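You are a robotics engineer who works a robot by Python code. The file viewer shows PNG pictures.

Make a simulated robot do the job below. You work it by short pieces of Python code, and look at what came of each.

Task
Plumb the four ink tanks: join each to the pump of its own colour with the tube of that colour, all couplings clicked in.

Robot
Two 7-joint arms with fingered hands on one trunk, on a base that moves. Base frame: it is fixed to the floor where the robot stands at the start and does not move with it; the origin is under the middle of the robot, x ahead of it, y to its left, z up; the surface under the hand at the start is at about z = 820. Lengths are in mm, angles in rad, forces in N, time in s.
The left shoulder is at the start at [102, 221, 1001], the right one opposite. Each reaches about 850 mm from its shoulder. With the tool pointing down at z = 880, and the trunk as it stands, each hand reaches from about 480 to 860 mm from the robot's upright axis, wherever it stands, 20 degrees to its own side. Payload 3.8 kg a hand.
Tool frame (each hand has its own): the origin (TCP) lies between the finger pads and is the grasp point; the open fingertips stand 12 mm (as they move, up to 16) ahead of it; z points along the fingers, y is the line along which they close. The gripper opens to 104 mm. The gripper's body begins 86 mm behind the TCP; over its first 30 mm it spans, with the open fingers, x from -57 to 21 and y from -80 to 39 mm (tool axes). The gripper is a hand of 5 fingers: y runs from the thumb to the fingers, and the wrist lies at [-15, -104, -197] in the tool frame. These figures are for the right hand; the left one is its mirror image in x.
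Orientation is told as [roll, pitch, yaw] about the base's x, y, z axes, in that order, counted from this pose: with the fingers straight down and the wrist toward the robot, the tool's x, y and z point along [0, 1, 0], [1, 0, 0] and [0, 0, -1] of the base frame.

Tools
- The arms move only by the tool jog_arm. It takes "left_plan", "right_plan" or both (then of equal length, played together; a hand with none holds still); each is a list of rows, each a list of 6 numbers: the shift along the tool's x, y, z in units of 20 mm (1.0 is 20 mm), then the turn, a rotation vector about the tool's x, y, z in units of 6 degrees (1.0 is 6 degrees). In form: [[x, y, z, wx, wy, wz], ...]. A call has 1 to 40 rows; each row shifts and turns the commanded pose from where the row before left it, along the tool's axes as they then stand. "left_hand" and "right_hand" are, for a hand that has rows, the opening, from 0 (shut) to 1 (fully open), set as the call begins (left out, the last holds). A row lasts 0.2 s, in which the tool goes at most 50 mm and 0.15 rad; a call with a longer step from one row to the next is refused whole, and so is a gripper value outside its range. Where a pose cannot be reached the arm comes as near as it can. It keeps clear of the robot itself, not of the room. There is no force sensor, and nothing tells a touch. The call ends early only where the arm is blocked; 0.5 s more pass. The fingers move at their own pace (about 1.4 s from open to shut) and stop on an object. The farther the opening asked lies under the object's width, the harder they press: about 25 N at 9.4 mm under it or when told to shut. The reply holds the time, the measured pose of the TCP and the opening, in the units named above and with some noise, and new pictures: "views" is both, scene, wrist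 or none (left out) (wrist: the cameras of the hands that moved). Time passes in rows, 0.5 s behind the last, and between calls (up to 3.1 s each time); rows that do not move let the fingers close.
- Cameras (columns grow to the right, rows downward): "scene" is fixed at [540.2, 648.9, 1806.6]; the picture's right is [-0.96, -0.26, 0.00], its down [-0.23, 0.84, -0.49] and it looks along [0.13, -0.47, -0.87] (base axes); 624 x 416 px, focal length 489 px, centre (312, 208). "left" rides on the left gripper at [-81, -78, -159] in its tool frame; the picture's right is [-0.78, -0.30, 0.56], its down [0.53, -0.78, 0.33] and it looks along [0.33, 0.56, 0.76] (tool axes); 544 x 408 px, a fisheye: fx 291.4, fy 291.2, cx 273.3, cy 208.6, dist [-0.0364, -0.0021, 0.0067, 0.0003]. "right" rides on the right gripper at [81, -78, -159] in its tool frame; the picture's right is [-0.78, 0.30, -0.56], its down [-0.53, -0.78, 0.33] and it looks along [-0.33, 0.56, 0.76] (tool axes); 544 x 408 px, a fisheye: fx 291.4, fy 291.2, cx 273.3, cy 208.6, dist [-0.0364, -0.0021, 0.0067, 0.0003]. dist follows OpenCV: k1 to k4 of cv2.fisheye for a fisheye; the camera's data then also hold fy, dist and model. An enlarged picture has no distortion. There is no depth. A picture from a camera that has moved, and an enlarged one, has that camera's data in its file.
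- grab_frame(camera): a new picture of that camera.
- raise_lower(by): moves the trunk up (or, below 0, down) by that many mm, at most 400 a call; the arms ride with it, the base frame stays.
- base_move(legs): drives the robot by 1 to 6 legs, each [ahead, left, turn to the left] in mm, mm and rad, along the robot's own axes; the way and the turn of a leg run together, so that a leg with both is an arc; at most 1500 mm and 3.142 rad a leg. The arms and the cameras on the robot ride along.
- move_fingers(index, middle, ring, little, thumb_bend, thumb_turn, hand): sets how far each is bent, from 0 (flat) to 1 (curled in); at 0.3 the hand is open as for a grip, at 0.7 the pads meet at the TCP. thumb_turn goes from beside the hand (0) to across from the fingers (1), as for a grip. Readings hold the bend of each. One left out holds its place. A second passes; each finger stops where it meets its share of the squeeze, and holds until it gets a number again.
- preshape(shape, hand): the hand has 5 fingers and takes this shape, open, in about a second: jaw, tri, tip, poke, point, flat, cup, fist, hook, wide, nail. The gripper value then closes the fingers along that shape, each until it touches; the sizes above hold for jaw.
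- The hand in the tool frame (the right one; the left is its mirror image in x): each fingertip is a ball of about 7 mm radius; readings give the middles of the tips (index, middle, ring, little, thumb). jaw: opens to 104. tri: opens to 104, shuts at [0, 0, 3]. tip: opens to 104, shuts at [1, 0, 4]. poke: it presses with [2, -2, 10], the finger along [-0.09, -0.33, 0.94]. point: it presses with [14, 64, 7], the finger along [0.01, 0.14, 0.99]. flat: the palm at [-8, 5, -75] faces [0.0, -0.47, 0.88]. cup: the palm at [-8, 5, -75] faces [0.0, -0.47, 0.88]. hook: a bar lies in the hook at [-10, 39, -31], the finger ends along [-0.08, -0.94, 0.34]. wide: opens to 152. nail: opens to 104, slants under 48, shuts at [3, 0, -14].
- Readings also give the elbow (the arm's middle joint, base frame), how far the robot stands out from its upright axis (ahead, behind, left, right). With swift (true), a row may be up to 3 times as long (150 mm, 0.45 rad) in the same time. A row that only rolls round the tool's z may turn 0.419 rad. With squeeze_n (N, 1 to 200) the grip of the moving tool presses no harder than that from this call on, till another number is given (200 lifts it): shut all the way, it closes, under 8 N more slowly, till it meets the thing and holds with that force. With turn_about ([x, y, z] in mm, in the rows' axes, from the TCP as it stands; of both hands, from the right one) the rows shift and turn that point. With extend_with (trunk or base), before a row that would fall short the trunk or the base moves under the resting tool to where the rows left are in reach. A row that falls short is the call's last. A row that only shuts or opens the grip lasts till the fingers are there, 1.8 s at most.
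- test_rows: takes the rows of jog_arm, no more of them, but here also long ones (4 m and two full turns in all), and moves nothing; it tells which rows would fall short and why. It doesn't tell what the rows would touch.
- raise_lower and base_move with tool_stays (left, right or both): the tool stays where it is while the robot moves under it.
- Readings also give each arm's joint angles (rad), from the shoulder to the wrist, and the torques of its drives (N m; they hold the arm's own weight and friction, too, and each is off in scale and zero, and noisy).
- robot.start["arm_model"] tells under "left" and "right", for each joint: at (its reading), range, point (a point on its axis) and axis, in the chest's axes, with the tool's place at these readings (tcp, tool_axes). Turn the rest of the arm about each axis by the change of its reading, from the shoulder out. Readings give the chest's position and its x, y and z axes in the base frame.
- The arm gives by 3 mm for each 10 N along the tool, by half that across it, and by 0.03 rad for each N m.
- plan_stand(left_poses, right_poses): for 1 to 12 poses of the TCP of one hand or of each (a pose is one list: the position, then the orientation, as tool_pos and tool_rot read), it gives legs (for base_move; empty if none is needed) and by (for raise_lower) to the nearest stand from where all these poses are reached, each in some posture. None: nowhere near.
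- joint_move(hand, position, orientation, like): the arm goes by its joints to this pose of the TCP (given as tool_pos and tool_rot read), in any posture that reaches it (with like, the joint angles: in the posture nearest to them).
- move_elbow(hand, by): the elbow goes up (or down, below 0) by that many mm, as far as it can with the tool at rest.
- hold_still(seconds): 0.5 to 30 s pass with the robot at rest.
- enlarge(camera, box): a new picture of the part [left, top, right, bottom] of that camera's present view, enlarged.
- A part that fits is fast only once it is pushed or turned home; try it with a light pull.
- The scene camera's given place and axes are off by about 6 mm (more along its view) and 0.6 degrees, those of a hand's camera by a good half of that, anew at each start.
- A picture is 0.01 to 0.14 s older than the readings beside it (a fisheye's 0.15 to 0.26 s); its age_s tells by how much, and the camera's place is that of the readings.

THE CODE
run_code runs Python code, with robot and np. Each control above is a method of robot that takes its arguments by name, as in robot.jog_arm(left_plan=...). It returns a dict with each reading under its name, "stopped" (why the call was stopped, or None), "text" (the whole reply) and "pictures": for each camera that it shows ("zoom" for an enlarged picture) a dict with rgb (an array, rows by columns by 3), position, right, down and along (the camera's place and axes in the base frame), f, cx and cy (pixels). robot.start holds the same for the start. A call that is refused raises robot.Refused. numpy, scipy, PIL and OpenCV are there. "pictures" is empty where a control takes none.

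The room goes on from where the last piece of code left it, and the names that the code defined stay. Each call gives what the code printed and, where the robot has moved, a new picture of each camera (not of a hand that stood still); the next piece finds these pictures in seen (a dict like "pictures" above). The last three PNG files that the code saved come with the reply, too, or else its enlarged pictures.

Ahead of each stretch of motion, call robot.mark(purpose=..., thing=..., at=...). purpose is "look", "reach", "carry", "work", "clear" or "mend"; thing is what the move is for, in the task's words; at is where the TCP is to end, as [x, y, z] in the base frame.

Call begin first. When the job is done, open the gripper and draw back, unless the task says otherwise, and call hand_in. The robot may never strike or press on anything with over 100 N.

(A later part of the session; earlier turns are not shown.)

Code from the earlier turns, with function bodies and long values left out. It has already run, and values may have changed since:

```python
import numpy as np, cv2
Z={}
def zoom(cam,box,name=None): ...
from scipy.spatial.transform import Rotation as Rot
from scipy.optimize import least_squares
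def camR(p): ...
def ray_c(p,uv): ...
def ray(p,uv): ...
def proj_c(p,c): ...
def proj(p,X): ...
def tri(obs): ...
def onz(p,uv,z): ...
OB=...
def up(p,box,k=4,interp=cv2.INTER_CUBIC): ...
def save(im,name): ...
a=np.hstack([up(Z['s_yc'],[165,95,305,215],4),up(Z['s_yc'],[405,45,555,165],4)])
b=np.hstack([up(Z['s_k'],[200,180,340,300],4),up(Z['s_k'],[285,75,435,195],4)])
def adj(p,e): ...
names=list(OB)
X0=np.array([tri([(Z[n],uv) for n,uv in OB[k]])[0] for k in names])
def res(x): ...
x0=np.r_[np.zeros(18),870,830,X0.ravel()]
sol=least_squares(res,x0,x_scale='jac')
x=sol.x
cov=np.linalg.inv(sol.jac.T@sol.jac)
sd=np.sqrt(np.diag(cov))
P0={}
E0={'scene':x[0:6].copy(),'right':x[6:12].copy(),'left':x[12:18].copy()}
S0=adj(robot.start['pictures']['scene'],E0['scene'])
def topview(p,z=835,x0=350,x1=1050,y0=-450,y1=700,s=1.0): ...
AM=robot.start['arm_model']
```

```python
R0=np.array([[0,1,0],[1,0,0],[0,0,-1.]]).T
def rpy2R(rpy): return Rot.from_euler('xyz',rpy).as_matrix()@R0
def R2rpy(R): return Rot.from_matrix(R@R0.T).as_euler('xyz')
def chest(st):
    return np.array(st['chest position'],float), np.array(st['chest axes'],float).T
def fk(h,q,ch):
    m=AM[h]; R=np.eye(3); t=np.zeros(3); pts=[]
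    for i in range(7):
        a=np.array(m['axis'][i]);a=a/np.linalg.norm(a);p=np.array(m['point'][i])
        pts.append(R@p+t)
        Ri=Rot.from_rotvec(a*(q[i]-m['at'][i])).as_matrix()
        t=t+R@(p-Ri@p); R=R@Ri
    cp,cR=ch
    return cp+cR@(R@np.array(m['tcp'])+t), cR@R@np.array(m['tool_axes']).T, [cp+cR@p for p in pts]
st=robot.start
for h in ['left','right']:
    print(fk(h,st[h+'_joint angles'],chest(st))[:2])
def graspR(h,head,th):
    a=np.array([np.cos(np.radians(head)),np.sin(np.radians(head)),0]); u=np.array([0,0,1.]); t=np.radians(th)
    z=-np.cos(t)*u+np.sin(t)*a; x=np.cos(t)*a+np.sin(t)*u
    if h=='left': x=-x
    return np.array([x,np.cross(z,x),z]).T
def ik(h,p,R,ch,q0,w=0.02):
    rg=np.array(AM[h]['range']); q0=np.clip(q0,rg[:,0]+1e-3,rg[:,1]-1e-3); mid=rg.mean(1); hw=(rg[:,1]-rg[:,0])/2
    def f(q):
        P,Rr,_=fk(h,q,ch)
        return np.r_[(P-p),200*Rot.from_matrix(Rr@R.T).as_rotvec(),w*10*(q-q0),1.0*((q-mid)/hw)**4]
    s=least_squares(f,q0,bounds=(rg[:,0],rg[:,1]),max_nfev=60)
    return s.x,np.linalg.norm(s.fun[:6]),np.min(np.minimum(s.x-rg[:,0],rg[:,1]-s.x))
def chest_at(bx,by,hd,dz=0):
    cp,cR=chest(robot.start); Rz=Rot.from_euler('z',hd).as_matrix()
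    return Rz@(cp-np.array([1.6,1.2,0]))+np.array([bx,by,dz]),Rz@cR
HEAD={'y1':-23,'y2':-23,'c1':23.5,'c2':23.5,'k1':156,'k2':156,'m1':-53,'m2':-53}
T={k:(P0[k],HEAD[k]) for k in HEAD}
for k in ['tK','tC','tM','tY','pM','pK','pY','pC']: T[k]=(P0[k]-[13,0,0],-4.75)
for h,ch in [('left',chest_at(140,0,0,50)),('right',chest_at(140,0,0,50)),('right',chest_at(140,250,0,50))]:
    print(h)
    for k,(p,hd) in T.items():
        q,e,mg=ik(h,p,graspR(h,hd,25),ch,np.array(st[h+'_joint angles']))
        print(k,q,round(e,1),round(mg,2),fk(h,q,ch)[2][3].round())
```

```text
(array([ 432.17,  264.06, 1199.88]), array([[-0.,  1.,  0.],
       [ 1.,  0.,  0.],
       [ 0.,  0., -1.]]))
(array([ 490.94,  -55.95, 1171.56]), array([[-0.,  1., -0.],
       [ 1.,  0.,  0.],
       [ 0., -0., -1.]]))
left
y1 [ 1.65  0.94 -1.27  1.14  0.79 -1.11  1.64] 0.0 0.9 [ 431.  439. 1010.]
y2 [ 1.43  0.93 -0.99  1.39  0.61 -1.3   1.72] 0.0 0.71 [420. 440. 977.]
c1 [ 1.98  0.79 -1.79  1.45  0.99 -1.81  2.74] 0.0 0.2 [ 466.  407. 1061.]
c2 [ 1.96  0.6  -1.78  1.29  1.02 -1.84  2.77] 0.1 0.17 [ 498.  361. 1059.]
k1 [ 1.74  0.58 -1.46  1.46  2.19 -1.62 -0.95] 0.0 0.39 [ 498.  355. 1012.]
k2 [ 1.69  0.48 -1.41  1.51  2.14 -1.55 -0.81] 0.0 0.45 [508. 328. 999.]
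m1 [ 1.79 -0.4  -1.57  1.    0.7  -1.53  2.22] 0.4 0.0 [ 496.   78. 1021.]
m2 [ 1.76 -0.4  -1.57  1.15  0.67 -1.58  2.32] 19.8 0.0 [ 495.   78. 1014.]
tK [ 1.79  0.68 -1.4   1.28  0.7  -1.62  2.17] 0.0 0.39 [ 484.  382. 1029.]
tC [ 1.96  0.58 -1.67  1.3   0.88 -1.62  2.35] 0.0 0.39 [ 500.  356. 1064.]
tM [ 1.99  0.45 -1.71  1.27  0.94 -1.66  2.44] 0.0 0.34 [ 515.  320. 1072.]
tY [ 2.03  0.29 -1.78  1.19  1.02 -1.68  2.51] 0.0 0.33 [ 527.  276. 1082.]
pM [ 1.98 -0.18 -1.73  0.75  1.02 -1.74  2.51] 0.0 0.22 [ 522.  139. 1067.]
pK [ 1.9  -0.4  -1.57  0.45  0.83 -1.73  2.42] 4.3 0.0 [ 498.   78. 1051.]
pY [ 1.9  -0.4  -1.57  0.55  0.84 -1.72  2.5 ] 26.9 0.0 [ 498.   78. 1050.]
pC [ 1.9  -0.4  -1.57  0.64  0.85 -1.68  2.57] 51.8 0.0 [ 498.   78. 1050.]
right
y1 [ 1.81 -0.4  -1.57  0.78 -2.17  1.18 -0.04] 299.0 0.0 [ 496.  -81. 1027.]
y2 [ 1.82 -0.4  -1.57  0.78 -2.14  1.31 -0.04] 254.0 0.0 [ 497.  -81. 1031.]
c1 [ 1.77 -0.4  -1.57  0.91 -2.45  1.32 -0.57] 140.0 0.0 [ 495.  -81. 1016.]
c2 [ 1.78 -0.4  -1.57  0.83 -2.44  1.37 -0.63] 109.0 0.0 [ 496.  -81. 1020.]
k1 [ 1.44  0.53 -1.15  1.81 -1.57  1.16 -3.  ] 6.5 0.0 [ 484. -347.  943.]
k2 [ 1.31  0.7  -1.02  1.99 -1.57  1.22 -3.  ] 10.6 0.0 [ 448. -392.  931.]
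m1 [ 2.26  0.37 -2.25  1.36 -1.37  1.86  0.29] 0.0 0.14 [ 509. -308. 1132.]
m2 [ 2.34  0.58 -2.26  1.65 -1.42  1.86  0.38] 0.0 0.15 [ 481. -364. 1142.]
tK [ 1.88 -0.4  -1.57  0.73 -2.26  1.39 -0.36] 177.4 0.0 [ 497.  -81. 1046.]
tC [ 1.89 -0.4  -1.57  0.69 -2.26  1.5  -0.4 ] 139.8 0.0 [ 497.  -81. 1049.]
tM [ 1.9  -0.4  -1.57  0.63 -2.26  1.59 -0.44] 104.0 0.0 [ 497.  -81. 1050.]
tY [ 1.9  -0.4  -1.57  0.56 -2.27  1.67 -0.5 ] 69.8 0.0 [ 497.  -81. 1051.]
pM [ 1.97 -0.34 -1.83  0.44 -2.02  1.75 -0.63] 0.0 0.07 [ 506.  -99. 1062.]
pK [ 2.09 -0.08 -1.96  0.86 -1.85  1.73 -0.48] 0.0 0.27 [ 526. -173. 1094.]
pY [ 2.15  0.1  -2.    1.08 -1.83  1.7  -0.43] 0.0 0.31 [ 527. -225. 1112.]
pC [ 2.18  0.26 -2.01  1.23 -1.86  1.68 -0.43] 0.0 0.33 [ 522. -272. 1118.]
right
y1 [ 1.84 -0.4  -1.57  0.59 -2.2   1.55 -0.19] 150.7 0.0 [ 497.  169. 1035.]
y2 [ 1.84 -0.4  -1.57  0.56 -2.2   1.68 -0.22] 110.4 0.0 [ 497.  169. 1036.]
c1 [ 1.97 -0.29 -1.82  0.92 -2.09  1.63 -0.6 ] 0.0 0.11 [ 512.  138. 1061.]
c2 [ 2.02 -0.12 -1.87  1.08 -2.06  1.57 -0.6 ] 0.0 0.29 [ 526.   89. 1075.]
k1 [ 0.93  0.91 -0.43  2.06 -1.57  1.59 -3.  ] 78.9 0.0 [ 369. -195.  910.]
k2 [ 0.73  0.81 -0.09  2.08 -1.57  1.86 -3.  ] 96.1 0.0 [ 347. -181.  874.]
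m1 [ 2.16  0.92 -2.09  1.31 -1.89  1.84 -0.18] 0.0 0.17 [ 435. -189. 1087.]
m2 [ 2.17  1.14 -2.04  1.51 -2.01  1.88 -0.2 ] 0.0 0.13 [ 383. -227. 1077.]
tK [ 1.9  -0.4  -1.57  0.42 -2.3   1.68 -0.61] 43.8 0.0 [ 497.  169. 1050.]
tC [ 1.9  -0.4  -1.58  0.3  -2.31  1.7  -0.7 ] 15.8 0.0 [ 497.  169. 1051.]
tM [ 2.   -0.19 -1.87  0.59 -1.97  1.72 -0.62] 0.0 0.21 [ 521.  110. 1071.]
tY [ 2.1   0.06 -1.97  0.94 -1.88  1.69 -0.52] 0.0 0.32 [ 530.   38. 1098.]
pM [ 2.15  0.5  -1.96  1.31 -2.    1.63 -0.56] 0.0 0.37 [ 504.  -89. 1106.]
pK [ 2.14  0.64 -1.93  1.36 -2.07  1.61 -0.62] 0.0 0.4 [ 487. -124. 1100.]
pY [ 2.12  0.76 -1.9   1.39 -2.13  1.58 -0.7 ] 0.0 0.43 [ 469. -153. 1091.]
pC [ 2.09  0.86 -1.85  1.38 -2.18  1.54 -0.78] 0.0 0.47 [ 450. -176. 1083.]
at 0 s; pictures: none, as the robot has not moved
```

```python
qL=np.array([1.96,0.5,-1.67,1.3,0.88,-1.62,2.35])
import itertools,time
t0=time.time()
for bx,by,hd in [(170,-100,0),(170,-150,0),(170,-200,0),(170,0,-0.3),(170,0,-0.5),(170,100,-0.6),(170,-100,-0.3),(170,50,-0.8)]:
    ch=chest_at(bx,by,hd,50); out=[]
    for k in ['y1','y2','c1','tK','pM','pC','k2','m1','m2']:
        p,h_=T[k]; q,e,mg=ik('left',p,graspR('left',h_,25),ch,qL if k[0]!='k' else np.array([1.74,.58,-1.46,1.46,2.19,-1.62,-.95]))
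        out.append(f"{k}:{e:.0f}/{mg:.2f}")
    print((bx,by,hd),' '.join(out))
print(time.time()-t0)
poses=[list(map(float,np.r_[T[k][0],R2rpy(graspR('left',T[k][1],25))])) for k in ['c1','c2','tC','pC','tK','pK','k1','k2']]
r=robot.plan_stand(left_poses=poses); print(r['text'])
poses=[list(map(float,np.r_[T[k][0],R2rpy(graspR('left',T[k][1],25))])) for k in ['c1','y1','tC','pC','tK','k2','m1','m2']]
r=robot.plan_stand(left_poses=poses); print(r['text'])
```

```text
(170, -100, 0) y1:0/0.99 y2:0/0.95 c1:0/0.26 tK:0/0.52 pM:0/0.28 pC:0/0.14 k2:0/0.44 m1:0/0.39 m2:0/0.25
(170, -150, 0) y1:0/0.73 y2:0/1.03 c1:0/0.33 tK:0/0.60 pM:0/0.29 pC:0/0.24 k2:0/0.40 m1:0/0.39 m2:0/0.33
(170, -200, 0) y1:3/0.16 y2:0/0.96 c1:0/0.41 tK:0/0.68 pM:0/0.30 pC:0/0.27 k2:0/0.34 m1:0/0.40 m2:0/0.33
(170, 0, -0.3) y1:0/0.96 y2:0/0.75 c1:0/0.10 tK:0/0.35 pM:0/0.12 pC:0/0.17 k2:0/0.55 m1:0/0.33 m2:0/0.29
(170, 0, -0.5) y1:0/0.64 y2:0/0.59 c1:0/0.19 tK:0/0.41 pM:0/0.05 pC:0/0.03 k2:0/0.39 m1:0/0.28 m2:0/0.21
(170, 100, -0.6) y1:0/0.54 y2:0/0.50 c1:0/0.00 tK:0/0.25 pM:0/0.00 pC:0/0.13 k2:0/0.44 m1:0/0.30 m2:0/0.28
(170, -100, -0.3) y1:0/0.96 y2:0/0.86 c1:0/0.28 tK:0/0.53 pM:0/0.19 pC:0/0.08 k2:0/0.48 m1:0/0.31 m2:0/0.25
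(170, 50, -0.8) y1:0/0.23 y2:0/0.18 c1:0/0.15 tK:0/0.43 pM:0/0.00 pC:9/0.00 k2:0/0.25 m1:0/0.22 m2:0/0.11
17.438462495803833
legs: [[150.0, -150.0, 0.0], [0.0, 0.0, -0.262]]
by: -100.0
legs: [[225.0, -75.0, 0.0], [0.0, 0.0, -0.262]]
by: 0.0
at 0 s; pictures: scene
```

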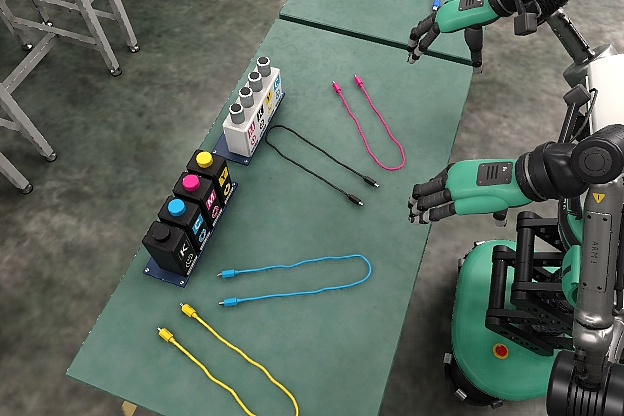

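```python
zoom('scene',[420,190,624,416],'s_base'); zoom('left',[400,230,544,408],'l_base'); zoom('right',[0,290,170,408],'r_base')
save(Z['s_base']['rgb'],'a.png');save(Z['l_base']['rgb'],'b.png');save(Z['r_base']['rgb'],'c.png')
for n in ['s_base','l_base','r_base']: print({a:(b if a!='rgb' else b.shape) for a,b in Z[n].items() if a in('f','cx','cy','rgb')})
L0=adj(robot.start['pictures']['left'],E0['left']);Rr0=adj(robot.start['pictures']['right'],E0['right'])
print(tri([(S0,(501,351)),(L0,(484,371))]))
print(onz(S0,(445,360),60),onz(L0,(444,370),60),onz(L0,(532,225),0),onz(L0,(360,324),0))
```

```text
{'f': 900.3, 'cx': 49.7, 'cy': 33.1, 'rgb': (416, 624, 3)}
{'f': 263.4, 'cx': -21.1, 'cy': -21.1, 'rgb': (544, 544, 3)}
{'f': 295.4, 'cx': 633.2, 'cy': -89.7, 'rgb': (544, 544, 3)}
(array([ 83.64, 141.66, 285.54]), [0.4, 0.4])
[199.96 149.52  60.  ] [125.52 289.07  60.  ] [ 453.71 -385.77    0.  ] [503.7  570.97   0.  ]
at 0 s; pictures: a.png, b.png, c.png
```

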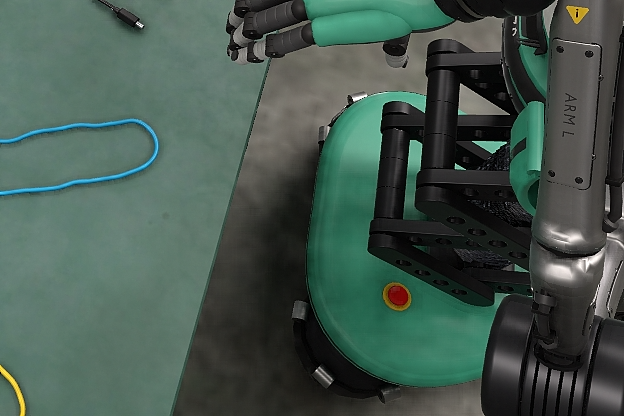

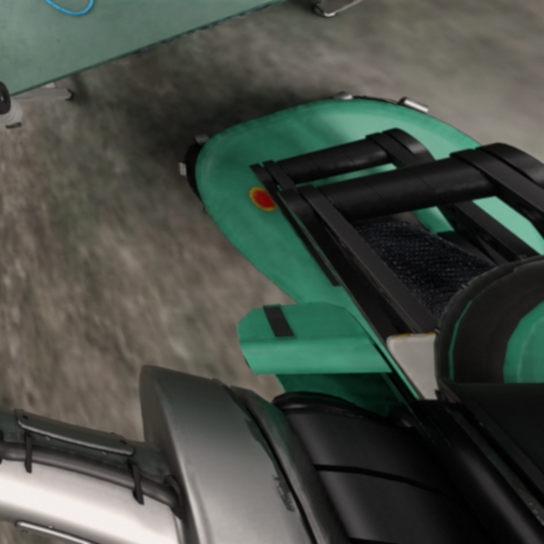

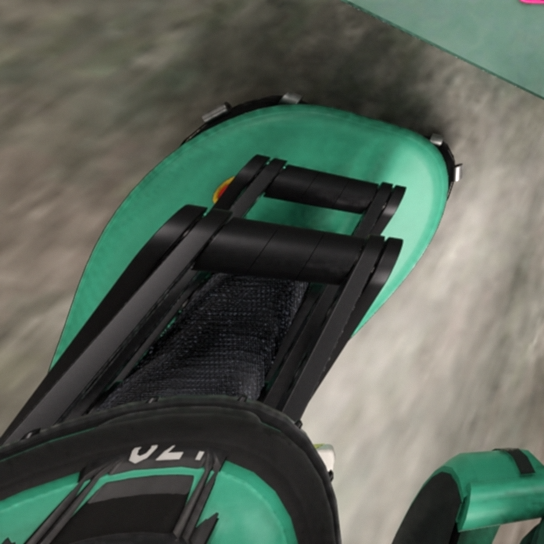

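```python
for dz in [0,80]:
    ch=chest_at(150,-140,0,dz); out=[]
    TT=dict(T); TT['c1b']=(np.array([740,340,839.]),55); TT['c1c']=(np.array([740,340,839.]),70);TT['hi1']=(np.array([750,100,1000.]),-5);TT['hi2']=(np.array([780,300,980.]),23);TT['hi3']=(np.array([760,-150,950.]),-5);TT['hik']=(np.array([600,50,980.]),156)
    for k in ['y1','c2','c1b','c1c','tK','pM','pC','k2','m2','hi1','hi2','hi3','hik']:
        p,h_=TT[k]; q,e,mg=ik('left',p,graspR('left',h_,25),ch,qL if 'k' not in k else np.array([1.74,.58,-1.46,1.46,2.19,-1.62,-.95]))
        print(dz,k,q,round(e,1),round(mg,2),fk('left',q,ch)[2][3].round())
```

```text
0 y1 [ 1.81  0.91 -1.29  0.64  1.05 -0.95  1.13] 0.0 0.61 [453. 292. 991.]
0 c2 [ 2.06  0.88 -1.78  1.32  0.96 -1.75  2.51] 0.0 0.26 [ 457.  286. 1027.]
0 c1b [ 2.25  0.85 -2.1   1.28  1.32 -1.94  2.96] 0.0 0.04 [ 454.  282. 1060.]
0 c1c [ 2.35  0.55 -2.57  0.95  1.83 -1.84  3.  ] 7.8 0.0 [ 492.  220. 1090.]
0 tK [ 1.95  0.91 -1.5   1.2   0.84 -1.45  1.93] 0.0 0.56 [ 453.  292. 1013.]
0 pM [ 2.21  0.31 -1.88  1.3   1.19 -1.71  2.55] 0.0 0.3 [ 526.  142. 1078.]
0 pC [ 2.14 -0.17 -1.83  0.86  1.24 -1.78  2.56] 0.0 0.22 [ 527.    3. 1061.]
0 k2 [ 1.88  0.87 -1.51  1.69  2.32 -1.68 -0.96] 0.0 0.33 [461. 284. 997.]
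0 m2 [ 2.1  -0.01 -1.7   1.7   1.02 -1.62  2.51] 0.0 0.38 [ 537.   48. 1056.]
0 hi1 [ 2.58  0.75 -1.9   1.78  1.34 -1.86  2.46] 0.0 0.15 [ 437.  258. 1140.]
0 hi2 [ 2.48  0.88 -1.97  1.41  1.16 -1.9   2.41] 0.0 0.1 [ 429.  288. 1104.]
0 hi3 [ 2.51 -0.04 -1.97  1.28  1.63 -1.8   2.74] 0.0 0.21 [ 495.   41. 1158.]
0 hik [ 2.22  0.82 -1.58  1.44  2.55 -1.94 -0.95] 0.0 0.07 [ 460.  273. 1068.]
80 y1 [ 1.67  0.87 -1.3   0.59  1.07 -0.8   1.17] 0.0 0.55 [ 456.  285. 1040.]
80 c2 [ 1.78  0.87 -1.59  1.29  0.81 -1.69  2.55] 0.0 0.32 [ 459.  284. 1055.]
80 c1b [ 1.92  0.88 -1.82  1.25  1.13 -1.91  3.  ] 0.0 0.0 [ 459.  286. 1078.]
80 c1c [ 1.84  0.7  -1.71  0.87  1.16 -2.01  3.  ] 12.6 0.0 [ 492.  245. 1062.]
80 tK [ 1.75  0.91 -1.42  1.21  0.74 -1.36  2.01] 0.0 0.64 [ 451.  292. 1055.]
80 pM [ 1.98  0.33 -1.78  1.31  0.98 -1.7   2.6 ] 0.0 0.3 [ 535.  147. 1097.]
80 pC [ 1.93 -0.15 -1.75  0.87  1.01 -1.76  2.62] 0.0 0.24 [ 535.    7. 1085.]
80 k2 [ 1.71  0.86 -1.52  1.67  2.19 -1.59 -1.06] 0.0 0.41 [ 460.  281. 1042.]
80 m2 [ 1.79 -0.   -1.68  1.67  0.71 -1.68  2.48] 0.0 0.33 [ 540.   49. 1046.]
80 hi1 [ 2.42  0.8  -1.91  1.89  1.22 -1.81  2.59] 0.0 0.2 [ 449.  270. 1183.]
80 hi2 [ 2.29  0.95 -1.91  1.5   1.07 -1.85  2.53] 0.0 0.16 [ 431.  301. 1145.]
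80 hi3 [ 2.35 -0.02 -1.98  1.36  1.51 -1.76  2.87] 0.0 0.13 [ 518.   45. 1196.]
80 hik [ 2.07  0.88 -1.6   1.54  2.44 -1.83 -1.03] 0.0 0.18 [ 457.  285. 1115.]
at 0 s; pictures: none, as the robot has not moved
```

```python
LOG=[]
def rec(r):
    global ST
    ST=r; LOG.append({k:v for k,v in r.items() if k not in('pictures','text')}); 
    return r
def pose(h,st=None):
    st=st or ST
    return np.array(st[h+'_tool_pos'],float), rpy2R(st[h+'_tool_rot'])
def show(r,h='left'):
    print('t',r['clock'],'stopped',r['stopped'],'pos',r[h+'_tool_pos'],'rot',r[h+'_tool_rot'],'gap',r[h+'_finger_gap'])
    print(' q',r[h+'_joint angles'],'elbow',r[h+'_elbow'],'tau',r[h+'_joint torques'])
    print(' tips',r[h+'_fingertips'],'bend',r[h+'_bend'])
robot.mark(purpose='reach',thing='cyan tube',at=[815,313,843])
r=rec(robot.base_move(legs=[[150,-140,0]])); print(r['text'])
r=rec(robot.preshape(shape='tip',hand='left')); show(r)
```

```text
clock: 2.3
left_tool_pos: [584.6, 124.2, 1199.9]
left_tool_rot: [0.0, 0.003, -0.007]
left_finger_gap: 103.9
left_shape: jaw
left_bend: [0.3, 0.3, 0.3, 0.3, 0.3, 0.97]
left_fingertips: [[-5.4, 57.6, 3.8], [10.4, 58.7, 3.6], [28.0, 59.8, 0.4], [42.7, 56.8, -19.1], [0.9, -58.7, 1.3]]
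left_joint angles: [2.7, 1.0, -1.248, 1.672, 1.712, -2.011, 0.717]
left_joint torques: [8.91, -5.44, 4.68, -2.63, -0.46, 0.41, -0.02]
left_elbow: [369.9, 314.1, 1139.0]
right_tool_pos: [642.1, -195.4, 1170.3]
right_tool_rot: [0.0, 0.002, -0.005]
right_finger_gap: 103.5
right_shape: jaw
right_bend: [0.3, 0.3, 0.3, 0.3, 0.3, 0.97]
right_fingertips: [[5.6, 58.0, 2.4], [-11.3, 59.5, 4.1], [-28.3, 58.9, 0.4], [-42.5, 56.7, -18.4], [-0.4, -58.7, 2.2]]
right_joint angles: [2.449, 0.421, -1.086, 1.531, -1.689, 2.009, -2.08]
right_joint torques: [13.95, 1.25, 5.9, -3.81, -0.54, -0.59, 0.01]
right_elbow: [481.3, -454.2, 1157.6]
trunk travel left (down, up): [-100.0, 356.0]
robot x, y, heading: [150.9, -136.3, -0.001]
stands out: [568.0, 382.0, 524.0, 394.0]
chest position: [213.9, -139.8, 1014.3]
chest axes: [[0.9456, -0.0024, -0.3252], [0.0027, 1.0, 0.0004], [0.3252, -0.0013, 0.9456]]
t 3.2 stopped None pos [583.1, 125.2, 1199.8] rot [0.0, 0.001, -0.005] gap 97.6
 q [2.702, 1.0, -1.248, 1.672, 1.71, -2.011, 0.719] elbow [373.3, 312.4, 1139.4] tau [8.24, -5.23, 4.51, -2.51, -0.44, 0.5, -0.01]
 tips [[-0.5, 58.4, 2.1], [8.9, -3.0, -42.3], [25.5, -8.0, -50.2], [36.9, -8.7, -56.4], [0.9, -58.7, 1.3]] bend [0.31, 0.9, 0.92, 0.93, 0.3, 0.97]
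at 3 s; pictures: scene, right, left
```

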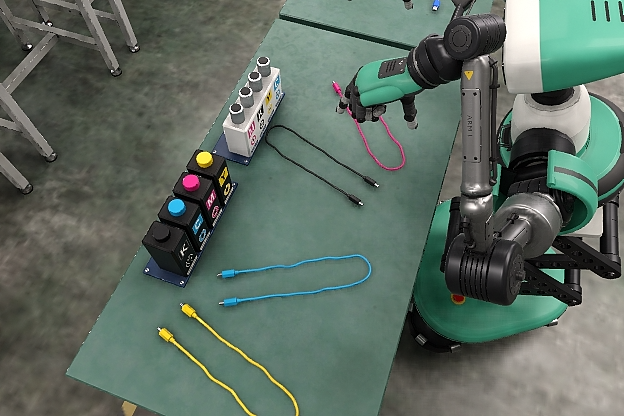

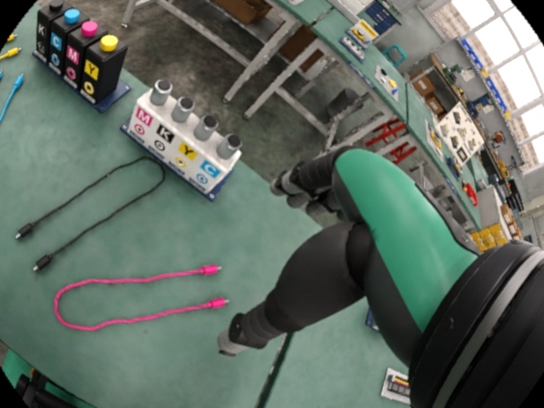

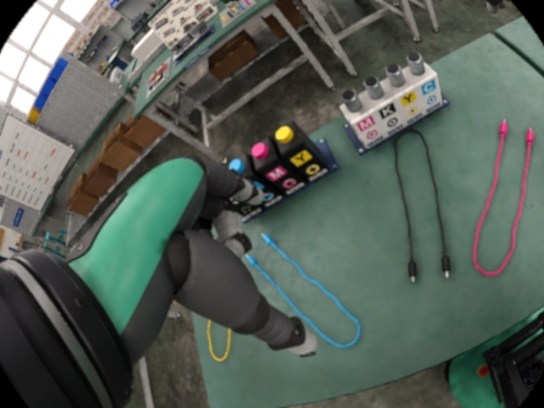

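```python
from scipy.optimize import minimize
from scipy.ndimage import map_coordinates
EC={k:v.copy() for k,v in E0.items()}
PT={k:v.copy() for k,v in P0.items()}
PORTS=['tK','tC','tM','tY','pM','pK','pY','pC']
HD=np.radians(-4.76); NRM=np.array([np.cos(HD),np.sin(HD),0]); LAT=np.array([-np.sin(HD),np.cos(HD),0]); UP=np.array([0,0,1.])
def projN(p,X):
    c=(np.asarray(X,float)-p['position'])@camR(p)
    if p.get('model')=='fisheye':
        r=np.hypot(c[...,0],c[...,1]); th=np.arctan2(r,c[...,2]); k=p['dist']
        td=th*(1+k[0]*th**2+k[1]*th**4+k[2]*th**6+k[3]*th**8)
        return np.stack([p['cx']+p['f']*td*c[...,0]/r,p['cy']+p['fy']*td*c[...,1]/r],-1)
    return np.stack([p['cx']+p['f']*c[...,0]/c[...,2],p['cy']+p['f']*c[...,1]/c[...,2]],-1)
def patch(p,X,ax,ay,half=20,s=0.2):
    g=np.arange(-half,half+s/2,s); A,B=np.meshgrid(g,g)
    uv=projN(p,X+A[...,None]*ax+B[...,None]*ay).astype('f4')
    return cv2.remap(p['rgb'],uv[...,0],uv[...,1],cv2.INTER_CUBIC),g
def ringfit(p,X,rmax=13.5,rmin=0,half=24):
    im,g=patch(p,X,-LAT,-UP,half); f=cv2.GaussianBlur(im.astype('f4'),(0,0),1.0); s=g[1]-g[0]
    rr=np.arange(max(rmin,1),rmax,0.4); aa=np.linspace(0,2*np.pi,72,endpoint=False)
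    dx=(rr[:,None]*np.cos(aa)).astype('f4'); dy=(rr[:,None]*np.sin(aa)).astype('f4')
    def cost(c):
        v=cv2.remap(f,((c[0]+dx-g[0])/s).astype('f4'),((c[1]+dy-g[0])/s).astype('f4'),cv2.INTER_LINEAR)
        return v.var(1).sum(1).mean()/(v.reshape(-1,3).var(0).sum()+30)
    cs=[(cost((a,b)),a,b) for a in np.arange(-9,9.1,1.5) for b in np.arange(-9,9.1,1.5)]
    _,a,b=min(cs)
    o=minimize(cost,[a,b],method='Nelder-Mead',options=dict(xatol=0.02,fatol=1e-5,initial_simplex=[[a,b],[a+.7,b],[a,b+.7]]))
    c=o.x; Xc=X-c[0]*LAT-c[1]*UP
    im=im.copy(); cv2.drawMarker(im,(int(round((c[0]-g[0])/s)),int(round((c[1]-g[0])/s))),(0,255,0),0,12)
    return projN(p,Xc),o.fun,im,c
def zoom_at(cam,X,size):
    full=robot.grab_frame(camera=cam)['pictures'][cam]
    u,v=projN(adj(full,EC[cam]),X); H,W=full['rgb'].shape[:2]
    w=size; h=size if cam!='scene' else size*2/3
    l=np.clip(u-w/2,0,W-w); t=np.clip(v-h/2,0,H-h)
    return zoom(cam,[round(l),round(t),round(l+w),round(t+h)])
DB=[]  # (cam,frame,meta,name,uv,sigma)
def meta(p): return {k:v for k,v in p.items() if k!='rgb'}
def addports(cam,frame,p,keys,thr=0.35):
    ims=[]; pa=adj(p,EC[cam])
    for k in keys:
        uv0=projN(pa,PT[k]); H,W=p['rgb'].shape[:2]
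        if not(15<uv0[0]<W-15 and 15<uv0[1]<H-15): continue
        uv,c,im,off=ringfit(pa,PT[k])
        ok=c<thr
        if ok: DB.append((cam,frame,meta(p),k,uv,0.5))
        cv2.putText(im,f"{k} {cam[0]}{frame} {c:.2f}",(2,14),0,0.5,(0,255,0) if ok else (255,0,0)); ims.append(im)
    return ims
def sheet(ims,n=6):
    if not ims: return np.zeros((10,10,3),'u1')
    ims=list(ims)
    while len(ims)%n: ims.append(np.zeros_like(ims[0]))
    return np.vstack([np.hstack(ims[i:i+n]) for i in range(0,len(ims),n)])
ims=[]
for n in ['r_tank','r_pump','l_tank','l_pump','s_tank','s_pump']:
    cam={'r':'right','l':'left','s':'scene'}[n[0]]
    ims+=addports(cam,0,Z[n],PORTS[:4] if 'tank' in n else PORTS[4:])
for cam,X,sz,keys in [('left',PT['tY'],110,PORTS[2:4]),('left',(PT['pK']+PT['pY'])/2,110,PORTS[4:]),('right',(PT['tC']+PT['tM'])/2,110,PORTS[:4]),('right',(PT['pK']+PT['pY'])/2,120,PORTS[4:])]:
    p=zoom_at(cam,X,sz); print(p['position']); ims+=addports(cam,1,p,keys)
save(sheet(ims,8),'a.png')
```

```text
[ 503.5   44.2 1359.7]
[ 503.5   44.2 1359.7]
[ 563.  -114.7 1329.4]
[ 563.  -114.7 1329.4]
at 7 s; pictures: a.png
```

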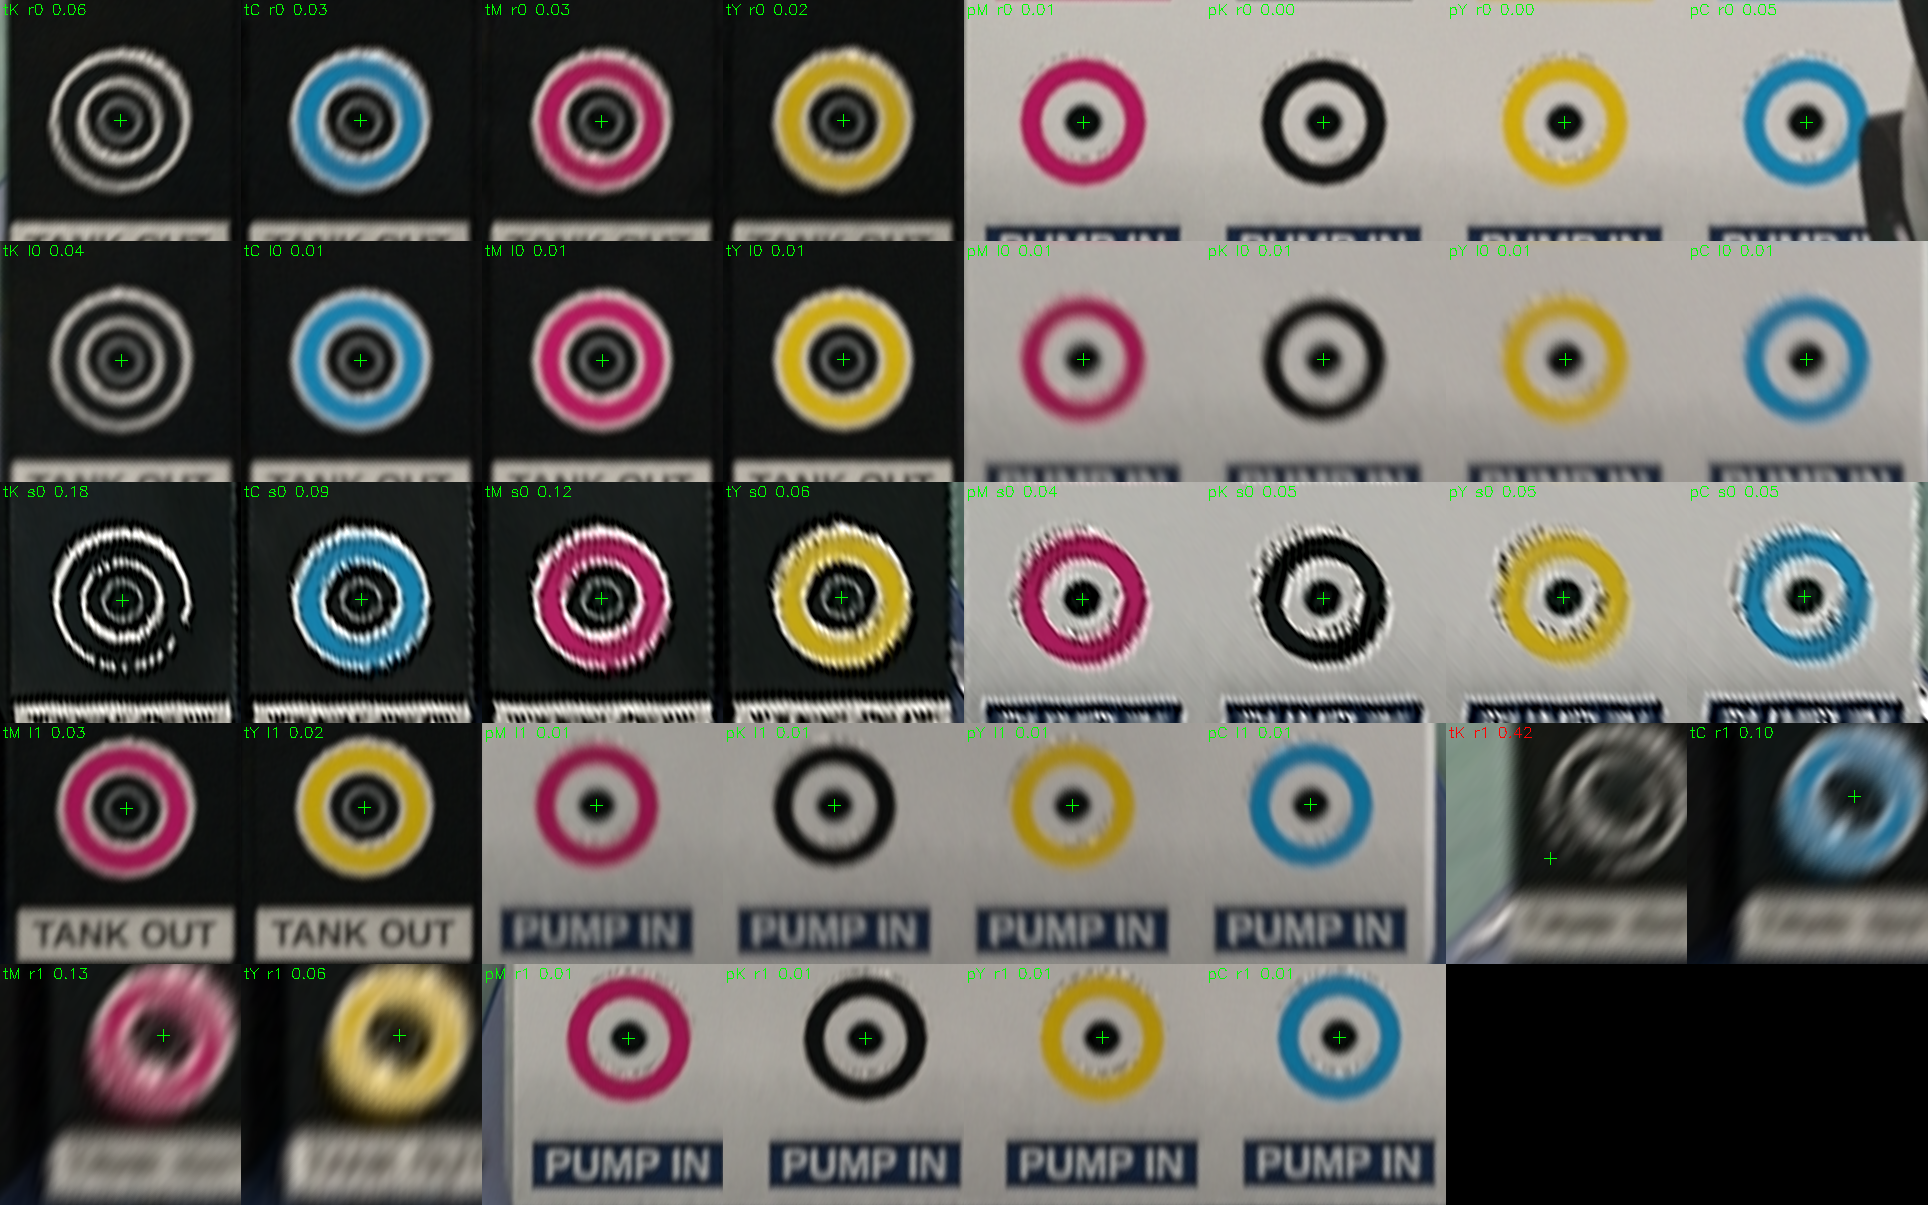

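```python
DB=[d for d in DB if not(d[0]=='right' and d[1]==1 and d[3][0]=='t')]
for k,v in OB.items():
    if k in PORTS: continue
    for n,uv in v: DB.append(({'r':'right','l':'left','s':'scene'}[n[0]],0,meta(Z[n]),k,np.array(uv,float),1.2))
DB.append(('scene',0,meta(Z['s_c']),'c2',np.array([170.5,203.]),1.2))
from scipy.sparse import lil_matrix
def BA(verbose=True):
    global EC,PT,FR
    frames=sorted({(d[0],d[1]) for d in DB if d[0]!='scene'}); fi={f:i for i,f in enumerate(frames)}
    names=[k for k in PT if any(d[3]==k for d in DB)]; ni={k:i for i,k in enumerate(names)}
    ci={'scene':0,'right':1,'left':2}; nF=len(frames)
    Rs=np.array([camR(d[2]) for d in DB]); Ps=np.array([d[2]['position'] for d in DB],float)
    dirs=np.array([ray_c(d[2],d[4]) for d in DB]); w=np.array([d[2]['f']/d[5] for d in DB])
    w=1/np.sqrt(1/w**2+0.0003**2)
    cI=np.array([ci[d[0]] for d in DB]); fI=np.array([fi.get((d[0],d[1]),nF) for d in DB]); nI=np.array([ni[d[3]] for d in DB])
    isport=np.array([k in PORTS for k in names]); isplug=np.array([k[0] in 'ycmk' for k in names])
    def res(x):
        E=x[:18].reshape(3,6); F=np.vstack([x[20:20+6*nF].reshape(-1,6),np.zeros(6)]); X=x[20+6*nF:].reshape(-1,3)
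        e=E[cI]+F[fI]
        c=np.einsum('nji,nj->ni',Rs,X[nI]-Ps)-e[:,:3]
        c=Rot.from_rotvec(-e[:,3:]).apply(c); c/=np.linalg.norm(c,axis=1)[:,None]
        r=[(np.cross(c,dirs)*w[:,None]).ravel(),(X[isport,2]-x[18])/0.15,(X[isplug,2]-x[19])/0.4,E[0]/[4,4,8,.007,.007,.007],(E[1:]/[2.5,2.5,4,.0045,.0045,.0045]).ravel(),(F[:-1]/[.8,.8,.8,.002,.002,.002]).ravel()]
        return np.concatenate(r)
    x0=np.r_[EC['scene'],EC['right'],EC['left'],PT['tK'][2],PT['c1'][2],np.zeros(6*nF),np.array([PT[k] for k in names]).ravel()]
    s=least_squares(res,x0,x_scale='jac',loss='soft_l1',f_scale=2.); x=s.x
    sd=np.sqrt(np.diag(np.linalg.pinv(s.jac.T@s.jac)))
    EC={c:x[6*i:6*i+6].copy() for c,i in ci.items()}
    FR={f:x[20+6*i:26+6*i] for f,i in fi.items()}
    for k,X in zip(names,x[20+6*nF:].reshape(-1,3)): PT[k]=X
    if verbose:
        print('cost',s.cost,'n',len(DB),'zport,zplug',x[18:20],sd[18:20])
        for c in EC: print(c,EC[c][:3],np.degrees(EC[c][3:]))
        for k in names:
            if k in PORTS or len(k)==2: print(k,PT[k],end='; ')
        print()
        rr=np.linalg.norm(s.fun[:3*len(DB)].reshape(-1,3),axis=1)
        print('outliers',[(DB[i][0],DB[i][1],DB[i][3],round(rr[i],1)) for i in np.argsort(-rr)[:5]])
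        print('frames',{f:(v[:3].round(1).tolist(),np.degrees(v[3:]).round(2).tolist()) for f,v in list(FR.items())[-4:]})
BA()
from scipy.spatial.transform import Slerp
from scipy.interpolate import PchipInterpolator
def rows_from(poses):
    rows=[]
    for (p0,R0_),(p1,R1) in zip(poses[:-1],poses[1:]):
        rows.append([float(v) for v in np.r_[R0_.T@(p1-p0)/20,Rot.from_matrix(R0_.T@R1).as_rotvec()/np.radians(6)]])
    return rows
def path(wps,vmax=38,wmax=0.125,nmin=1,ease=True):
    # smooth path through waypoints (p,R)
    P=np.array([w[0] for w in wps],float); RR=Rot.from_matrix(np.array([w[1] for w in wps]))
    d=[max(np.linalg.norm(P[i+1]-P[i])/vmax,(RR[i].inv()*RR[i+1]).magnitude()/wmax,1e-3) for i in range(len(wps)-1)]
    s=np.r_[0,np.cumsum(d)]; fp=PchipInterpolator(s,P); sl=Slerp(s,RR)
    ss=np.linspace(0,s[-1],600); pp=fp(ss); rr=sl(ss)
    ds=np.maximum(np.linalg.norm(np.diff(pp,axis=0),axis=1)/vmax,(rr[:-1].inv()*rr[1:]).magnitude()/wmax)+1e-9; L=np.r_[0,np.cumsum(ds)]
    n=max(nmin,int(np.ceil(L[-1]+(1.4 if ease else 0))))
    wt=np.ones(n)
    if ease and n>=3: wt[0]=0.6; wt[-1]=0.35; wt[-2]=min(wt[-2],0.75)
    u=np.r_[0,np.cumsum(wt)]/wt.sum()*L[-1]
    sk=np.clip(np.interp(u,L,ss),0,s[-1])
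    return [(fp(t),sl(t).as_matrix()) for t in sk]
def avec(head): return np.array([np.cos(np.radians(head)),np.sin(np.radians(head)),0])
TH=27
hd=23.5
pL,RL=pose('left'); pR,RR_=pose('right')
Rg=graspR('left',hd,TH)
pre=PT['c2']+[0,0,75]-avec(hd)*20
pl=path([(pL,RL),(pre,Rg)])
RRp=rpy2R([0,-0.15,0.6]); pRp=np.array([650,-590,1130.])
pr=path([(pR,RR_),(pRp,RRp)],nmin=len(pl)-1)
print(len(pl),len(pr))
print(robot.test_rows(left_plan=rows_from(pl),right_plan=rows_from(pr))['text'])
```

```text
cost 14.48763792120501 n 84 zport,zplug [872.12 831.89] [3.86 4.01]
scene [-3.23  1.29  0.98] [ 0.35 -0.2  -0.09]
right [2.64 1.41 1.61] [ 0.12  0.07 -0.02]
left [-1.31  2.05  0.38] [ 0.09  0.03 -0.26]
tK [899.09 323.68 872.13]; tC [894.24 262.35 872.13]; tM [889.33 201.05 872.12]; tY [884.41 139.68 872.11]; pM [872.55  -7.76 872.11]; pK [868.39 -59.23 872.11]; pY [ 864.29 -110.7   872.12]; pC [ 860.13 -162.14  872.12]; y1 [896.98 472.57 831.89]; y2 [873.06 413.67 831.83]; c1 [796.57 373.99 831.85]; k1 [604.18  65.29 831.79]; k2 [579.26   6.92 831.8 ]; m1 [ 729.1  -262.07  831.86]; m2 [ 678.6  -300.22  831.88]; c2 [822.45 315.93 831.8 ]; 
outliers [('left', 0, 'k1t', np.float64(1.9)), ('left', 0, 'k2', np.float64(1.2)), ('left', 0, 'k2t', np.float64(1.1)), ('scene', 0, 'm1', np.float64(1.0)), ('left', 0, 'c1t', np.float64(0.9))]
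frames {('left', 0): ([-0.5, 0.1, 0.1], [0.03, -0.08, -0.08]), ('left', 1): ([0.4, 0.1, -0.1], [-0.01, 0.09, 0.03]), ('right', 0): ([0.7, -0.1, 0.2], [0.06, 0.1, 0.01]), ('right', 1): ([-0.4, 0.2, -0.1], [-0.04, -0.09, -0.02])}
19 19
right hand would fall short: row 13, 14, 15, 16, 17, 18 (row 13: joint 7 at its end (1 is at the shoulder); short by 21.0 mm and 0.035 rad; another posture of the arm reaches the last pose; with extend_with the robot looks for a place from which the rows are in reach)
left fingertips at the last pose, as now bent (base frame): [[782.0, 361.0, 906.0], [778.0, 293.0, 945.0], [764.0, 282.0, 945.0], [752.0, 276.0, 946.0], [829.0, 253.0, 906.0]]
right fingertips at the last pose, as now bent (base frame): [[693.0, -553.0, 1137.0], [704.0, -566.0, 1136.0], [713.0, -580.0, 1140.0], [717.0, -596.0, 1159.0], [601.0, -623.0, 1121.0]]
at 9 s; pictures: scene
```

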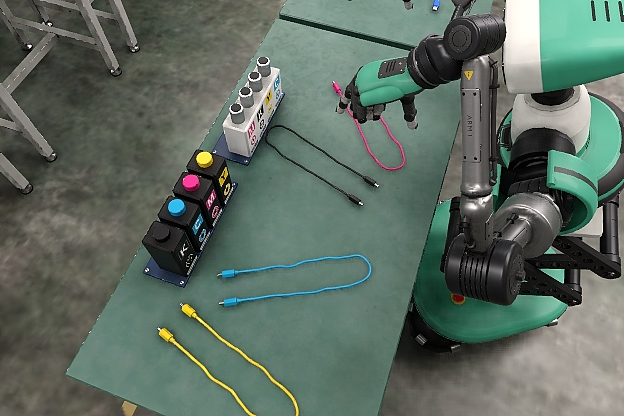

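```python
RRp=rpy2R([0,-0.15,0.12]); pRp=np.array([660,-580,1130.])
pr=path([(pR,RR_),(pRp,RRp)],nmin=len(pl)-1)
t=robot.test_rows(left_plan=rows_from(pl),right_plan=rows_from(pr))['text']; print(t)
if 'fall short' not in t:
    robot.mark(purpose='reach',thing='cyan tube, right coupling',at=[float(v) for v in pre])
    r=rec(robot.jog_arm(left_plan=rows_from(pl),right_plan=rows_from(pr),left_hand=0.42)); show(r); show(r,'right')
    CMD=pl[-1]; print(CMD[0],R2rpy(CMD[1]))
```

```text
right hand would fall short: row 18 (row 18: joint 7 at its end (1 is at the shoulder); short by 9.0 mm and 0.0 rad; another posture of the arm reaches the last pose; with extend_with the robot looks for a place from which the rows are in reach)
left fingertips at the last pose, as now bent (base frame): [[782.0, 361.0, 906.0], [778.0, 293.0, 945.0], [764.0, 282.0, 945.0], [752.0, 276.0, 946.0], [829.0, 253.0, 906.0]]
right fingertips at the last pose, as now bent (base frame): [[716.0, -568.0, 1137.0], [719.0, -585.0, 1136.0], [721.0, -601.0, 1140.0], [718.0, -617.0, 1159.0], [602.0, -588.0, 1121.0]]
at 12 s; pictures: scene
```

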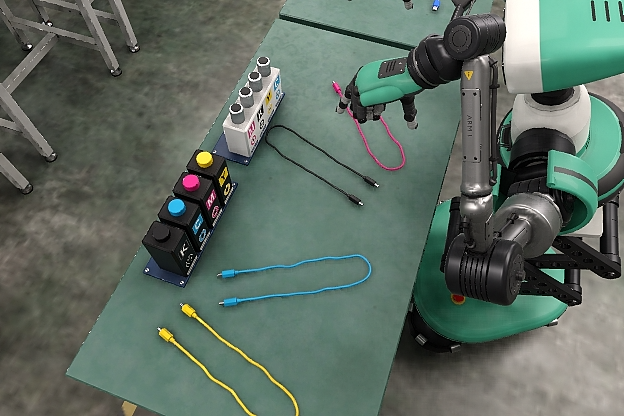

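```python
RRp=rpy2R([0.45,-0.15,-0.05]); pRp=np.array([690,-545,1110.])
pr=path([(pR,RR_),(pRp,RRp)],nmin=len(pl)-1)
t=robot.test_rows(left_plan=rows_from(pl),right_plan=rows_from(pr))['text']; print(t)
def campic(cam,p,R):
    q=meta(robot.start['pictures'][cam]); p0,R0_=pose(cam,robot.start)
    off=np.array([-81 if cam=='left' else 81,-78,-159.]); Rc=R0_.T@camR(q)
    q['position']=p+R@off; q['right'],q['down'],q['along']=(R@Rc).T; return q
cp=campic('right',pRp,RRp); print(cp['position'],[projN(cp,PT[k]).round() for k in PORTS])
if 'fall short' not in t:
    robot.mark(purpose='reach',thing='cyan tube, right coupling',at=[float(v) for v in pre])
    r=rec(robot.jog_arm(left_plan=rows_from(pl),right_plan=rows_from(pr),left_hand=0.42)); show(r); show(r,'right')
    CMD=pl[-1]; print(CMD[0],R2rpy(CMD[1]))
```

```text
every row is in reach
left fingertips at the last pose, as now bent (base frame): [[782.0, 361.0, 906.0], [778.0, 293.0, 945.0], [764.0, 282.0, 945.0], [752.0, 276.0, 946.0], [829.0, 253.0, 906.0]]
right fingertips at the last pose, as now bent (base frame): [[747.0, -541.0, 1120.0], [748.0, -556.0, 1112.0], [748.0, -573.0, 1108.0], [744.0, -595.0, 1118.0], [631.0, -542.0, 1101.0]]
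[ 586.53 -536.04 1274.74] [array([-10., 133.]), array([ -3., 137.]), array([  5., 142.]), array([ 14., 148.]), array([ 42., 163.]), array([ 54., 169.]), array([ 67., 177.]), array([ 82., 184.])]
t 17.7 stopped None pos [803.8, 308.5, 906.7] rot [-0.473, 0.001, 1.984] gap 41.7
 q [2.131, 0.927, -1.677, 1.41, 0.925, -1.887, 2.464] elbow [449.1, 295.7, 1042.6] tau [14.07, -1.53, 7.34, -0.6, -0.85, -0.18, 0.02]
 tips [[-0.6, 28.1, 3.5], [9.4, -4.3, -47.0], [24.0, -7.4, -54.2], [36.8, -7.7, -62.5], [0.1, -29.7, 2.6]] bend [0.53, 0.93, 0.95, 0.96, 0.54, 1.0]
t 17.7 stopped None pos [690.0, -544.9, 1111.1] rot [0.45, -0.15, -0.047] gap 103.5
 q [2.218, 1.396, -1.112, 1.52, -1.335, 1.464, -2.752] elbow [320.3, -643.1, 1033.0] tau [9.85, -2.43, 6.78, -0.74, 0.1, -1.23, 0.04]
 tips [[5.6, 58.0, 2.4], [-11.3, 59.5, 4.1], [-28.3, 58.9, 0.4], [-42.5, 56.7, -18.4], [-0.4, -58.7, 2.2]] bend [0.3, 0.3, 0.3, 0.3, 0.3, 0.97]
[804.11 307.95 906.8 ] [-0.47  0.    1.98]
at 18 s; pictures: scene, right, left
```

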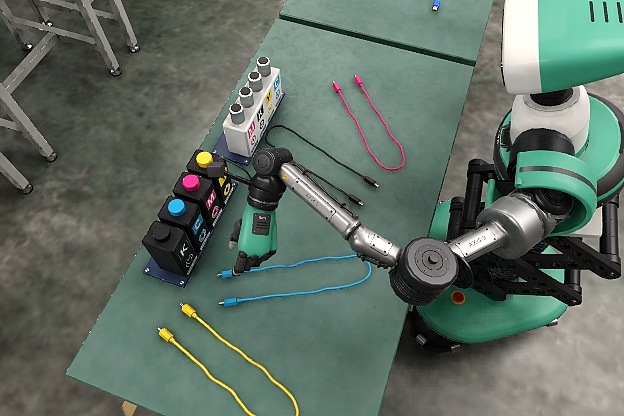

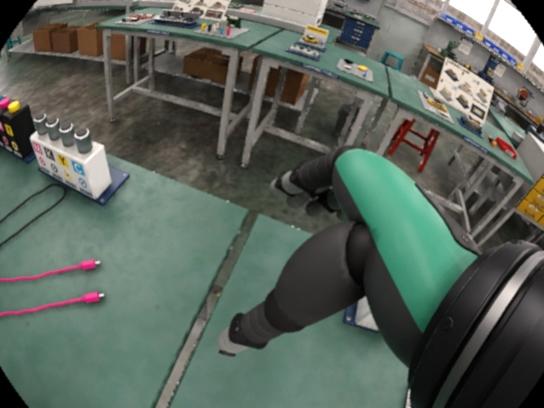

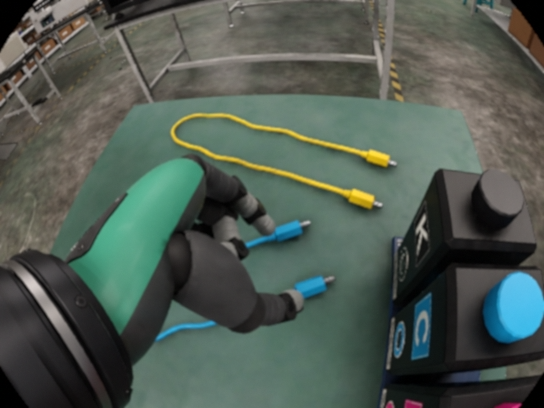

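```python
Z['l2_c']=zoom('left',[255,205,350,300]); Z['l2_y']=zoom('left',[335,135,415,215]); Z['l2_t']=zoom('left',[345,245,465,365])
ims=addports('left',2,Z['l2_t'],['tK','tC'])
p=zoom_at('right',(PT['pK']+PT['pY'])/2,90); ims+=addports('right',2,p,PORTS[4:])
save(np.hstack([Z['l2_c']['rgb'],Z['l2_y']['rgb'],Z['l2_t']['rgb']]),'a.png'); save(sheet(ims),'b.png')
Z['s2_h']=zoom('scene',[195,225,299,294]); save(Z['s2_h']['rgb'],'c.png')
```

```text
at 18 s; pictures: a.png, b.png, c.png
```

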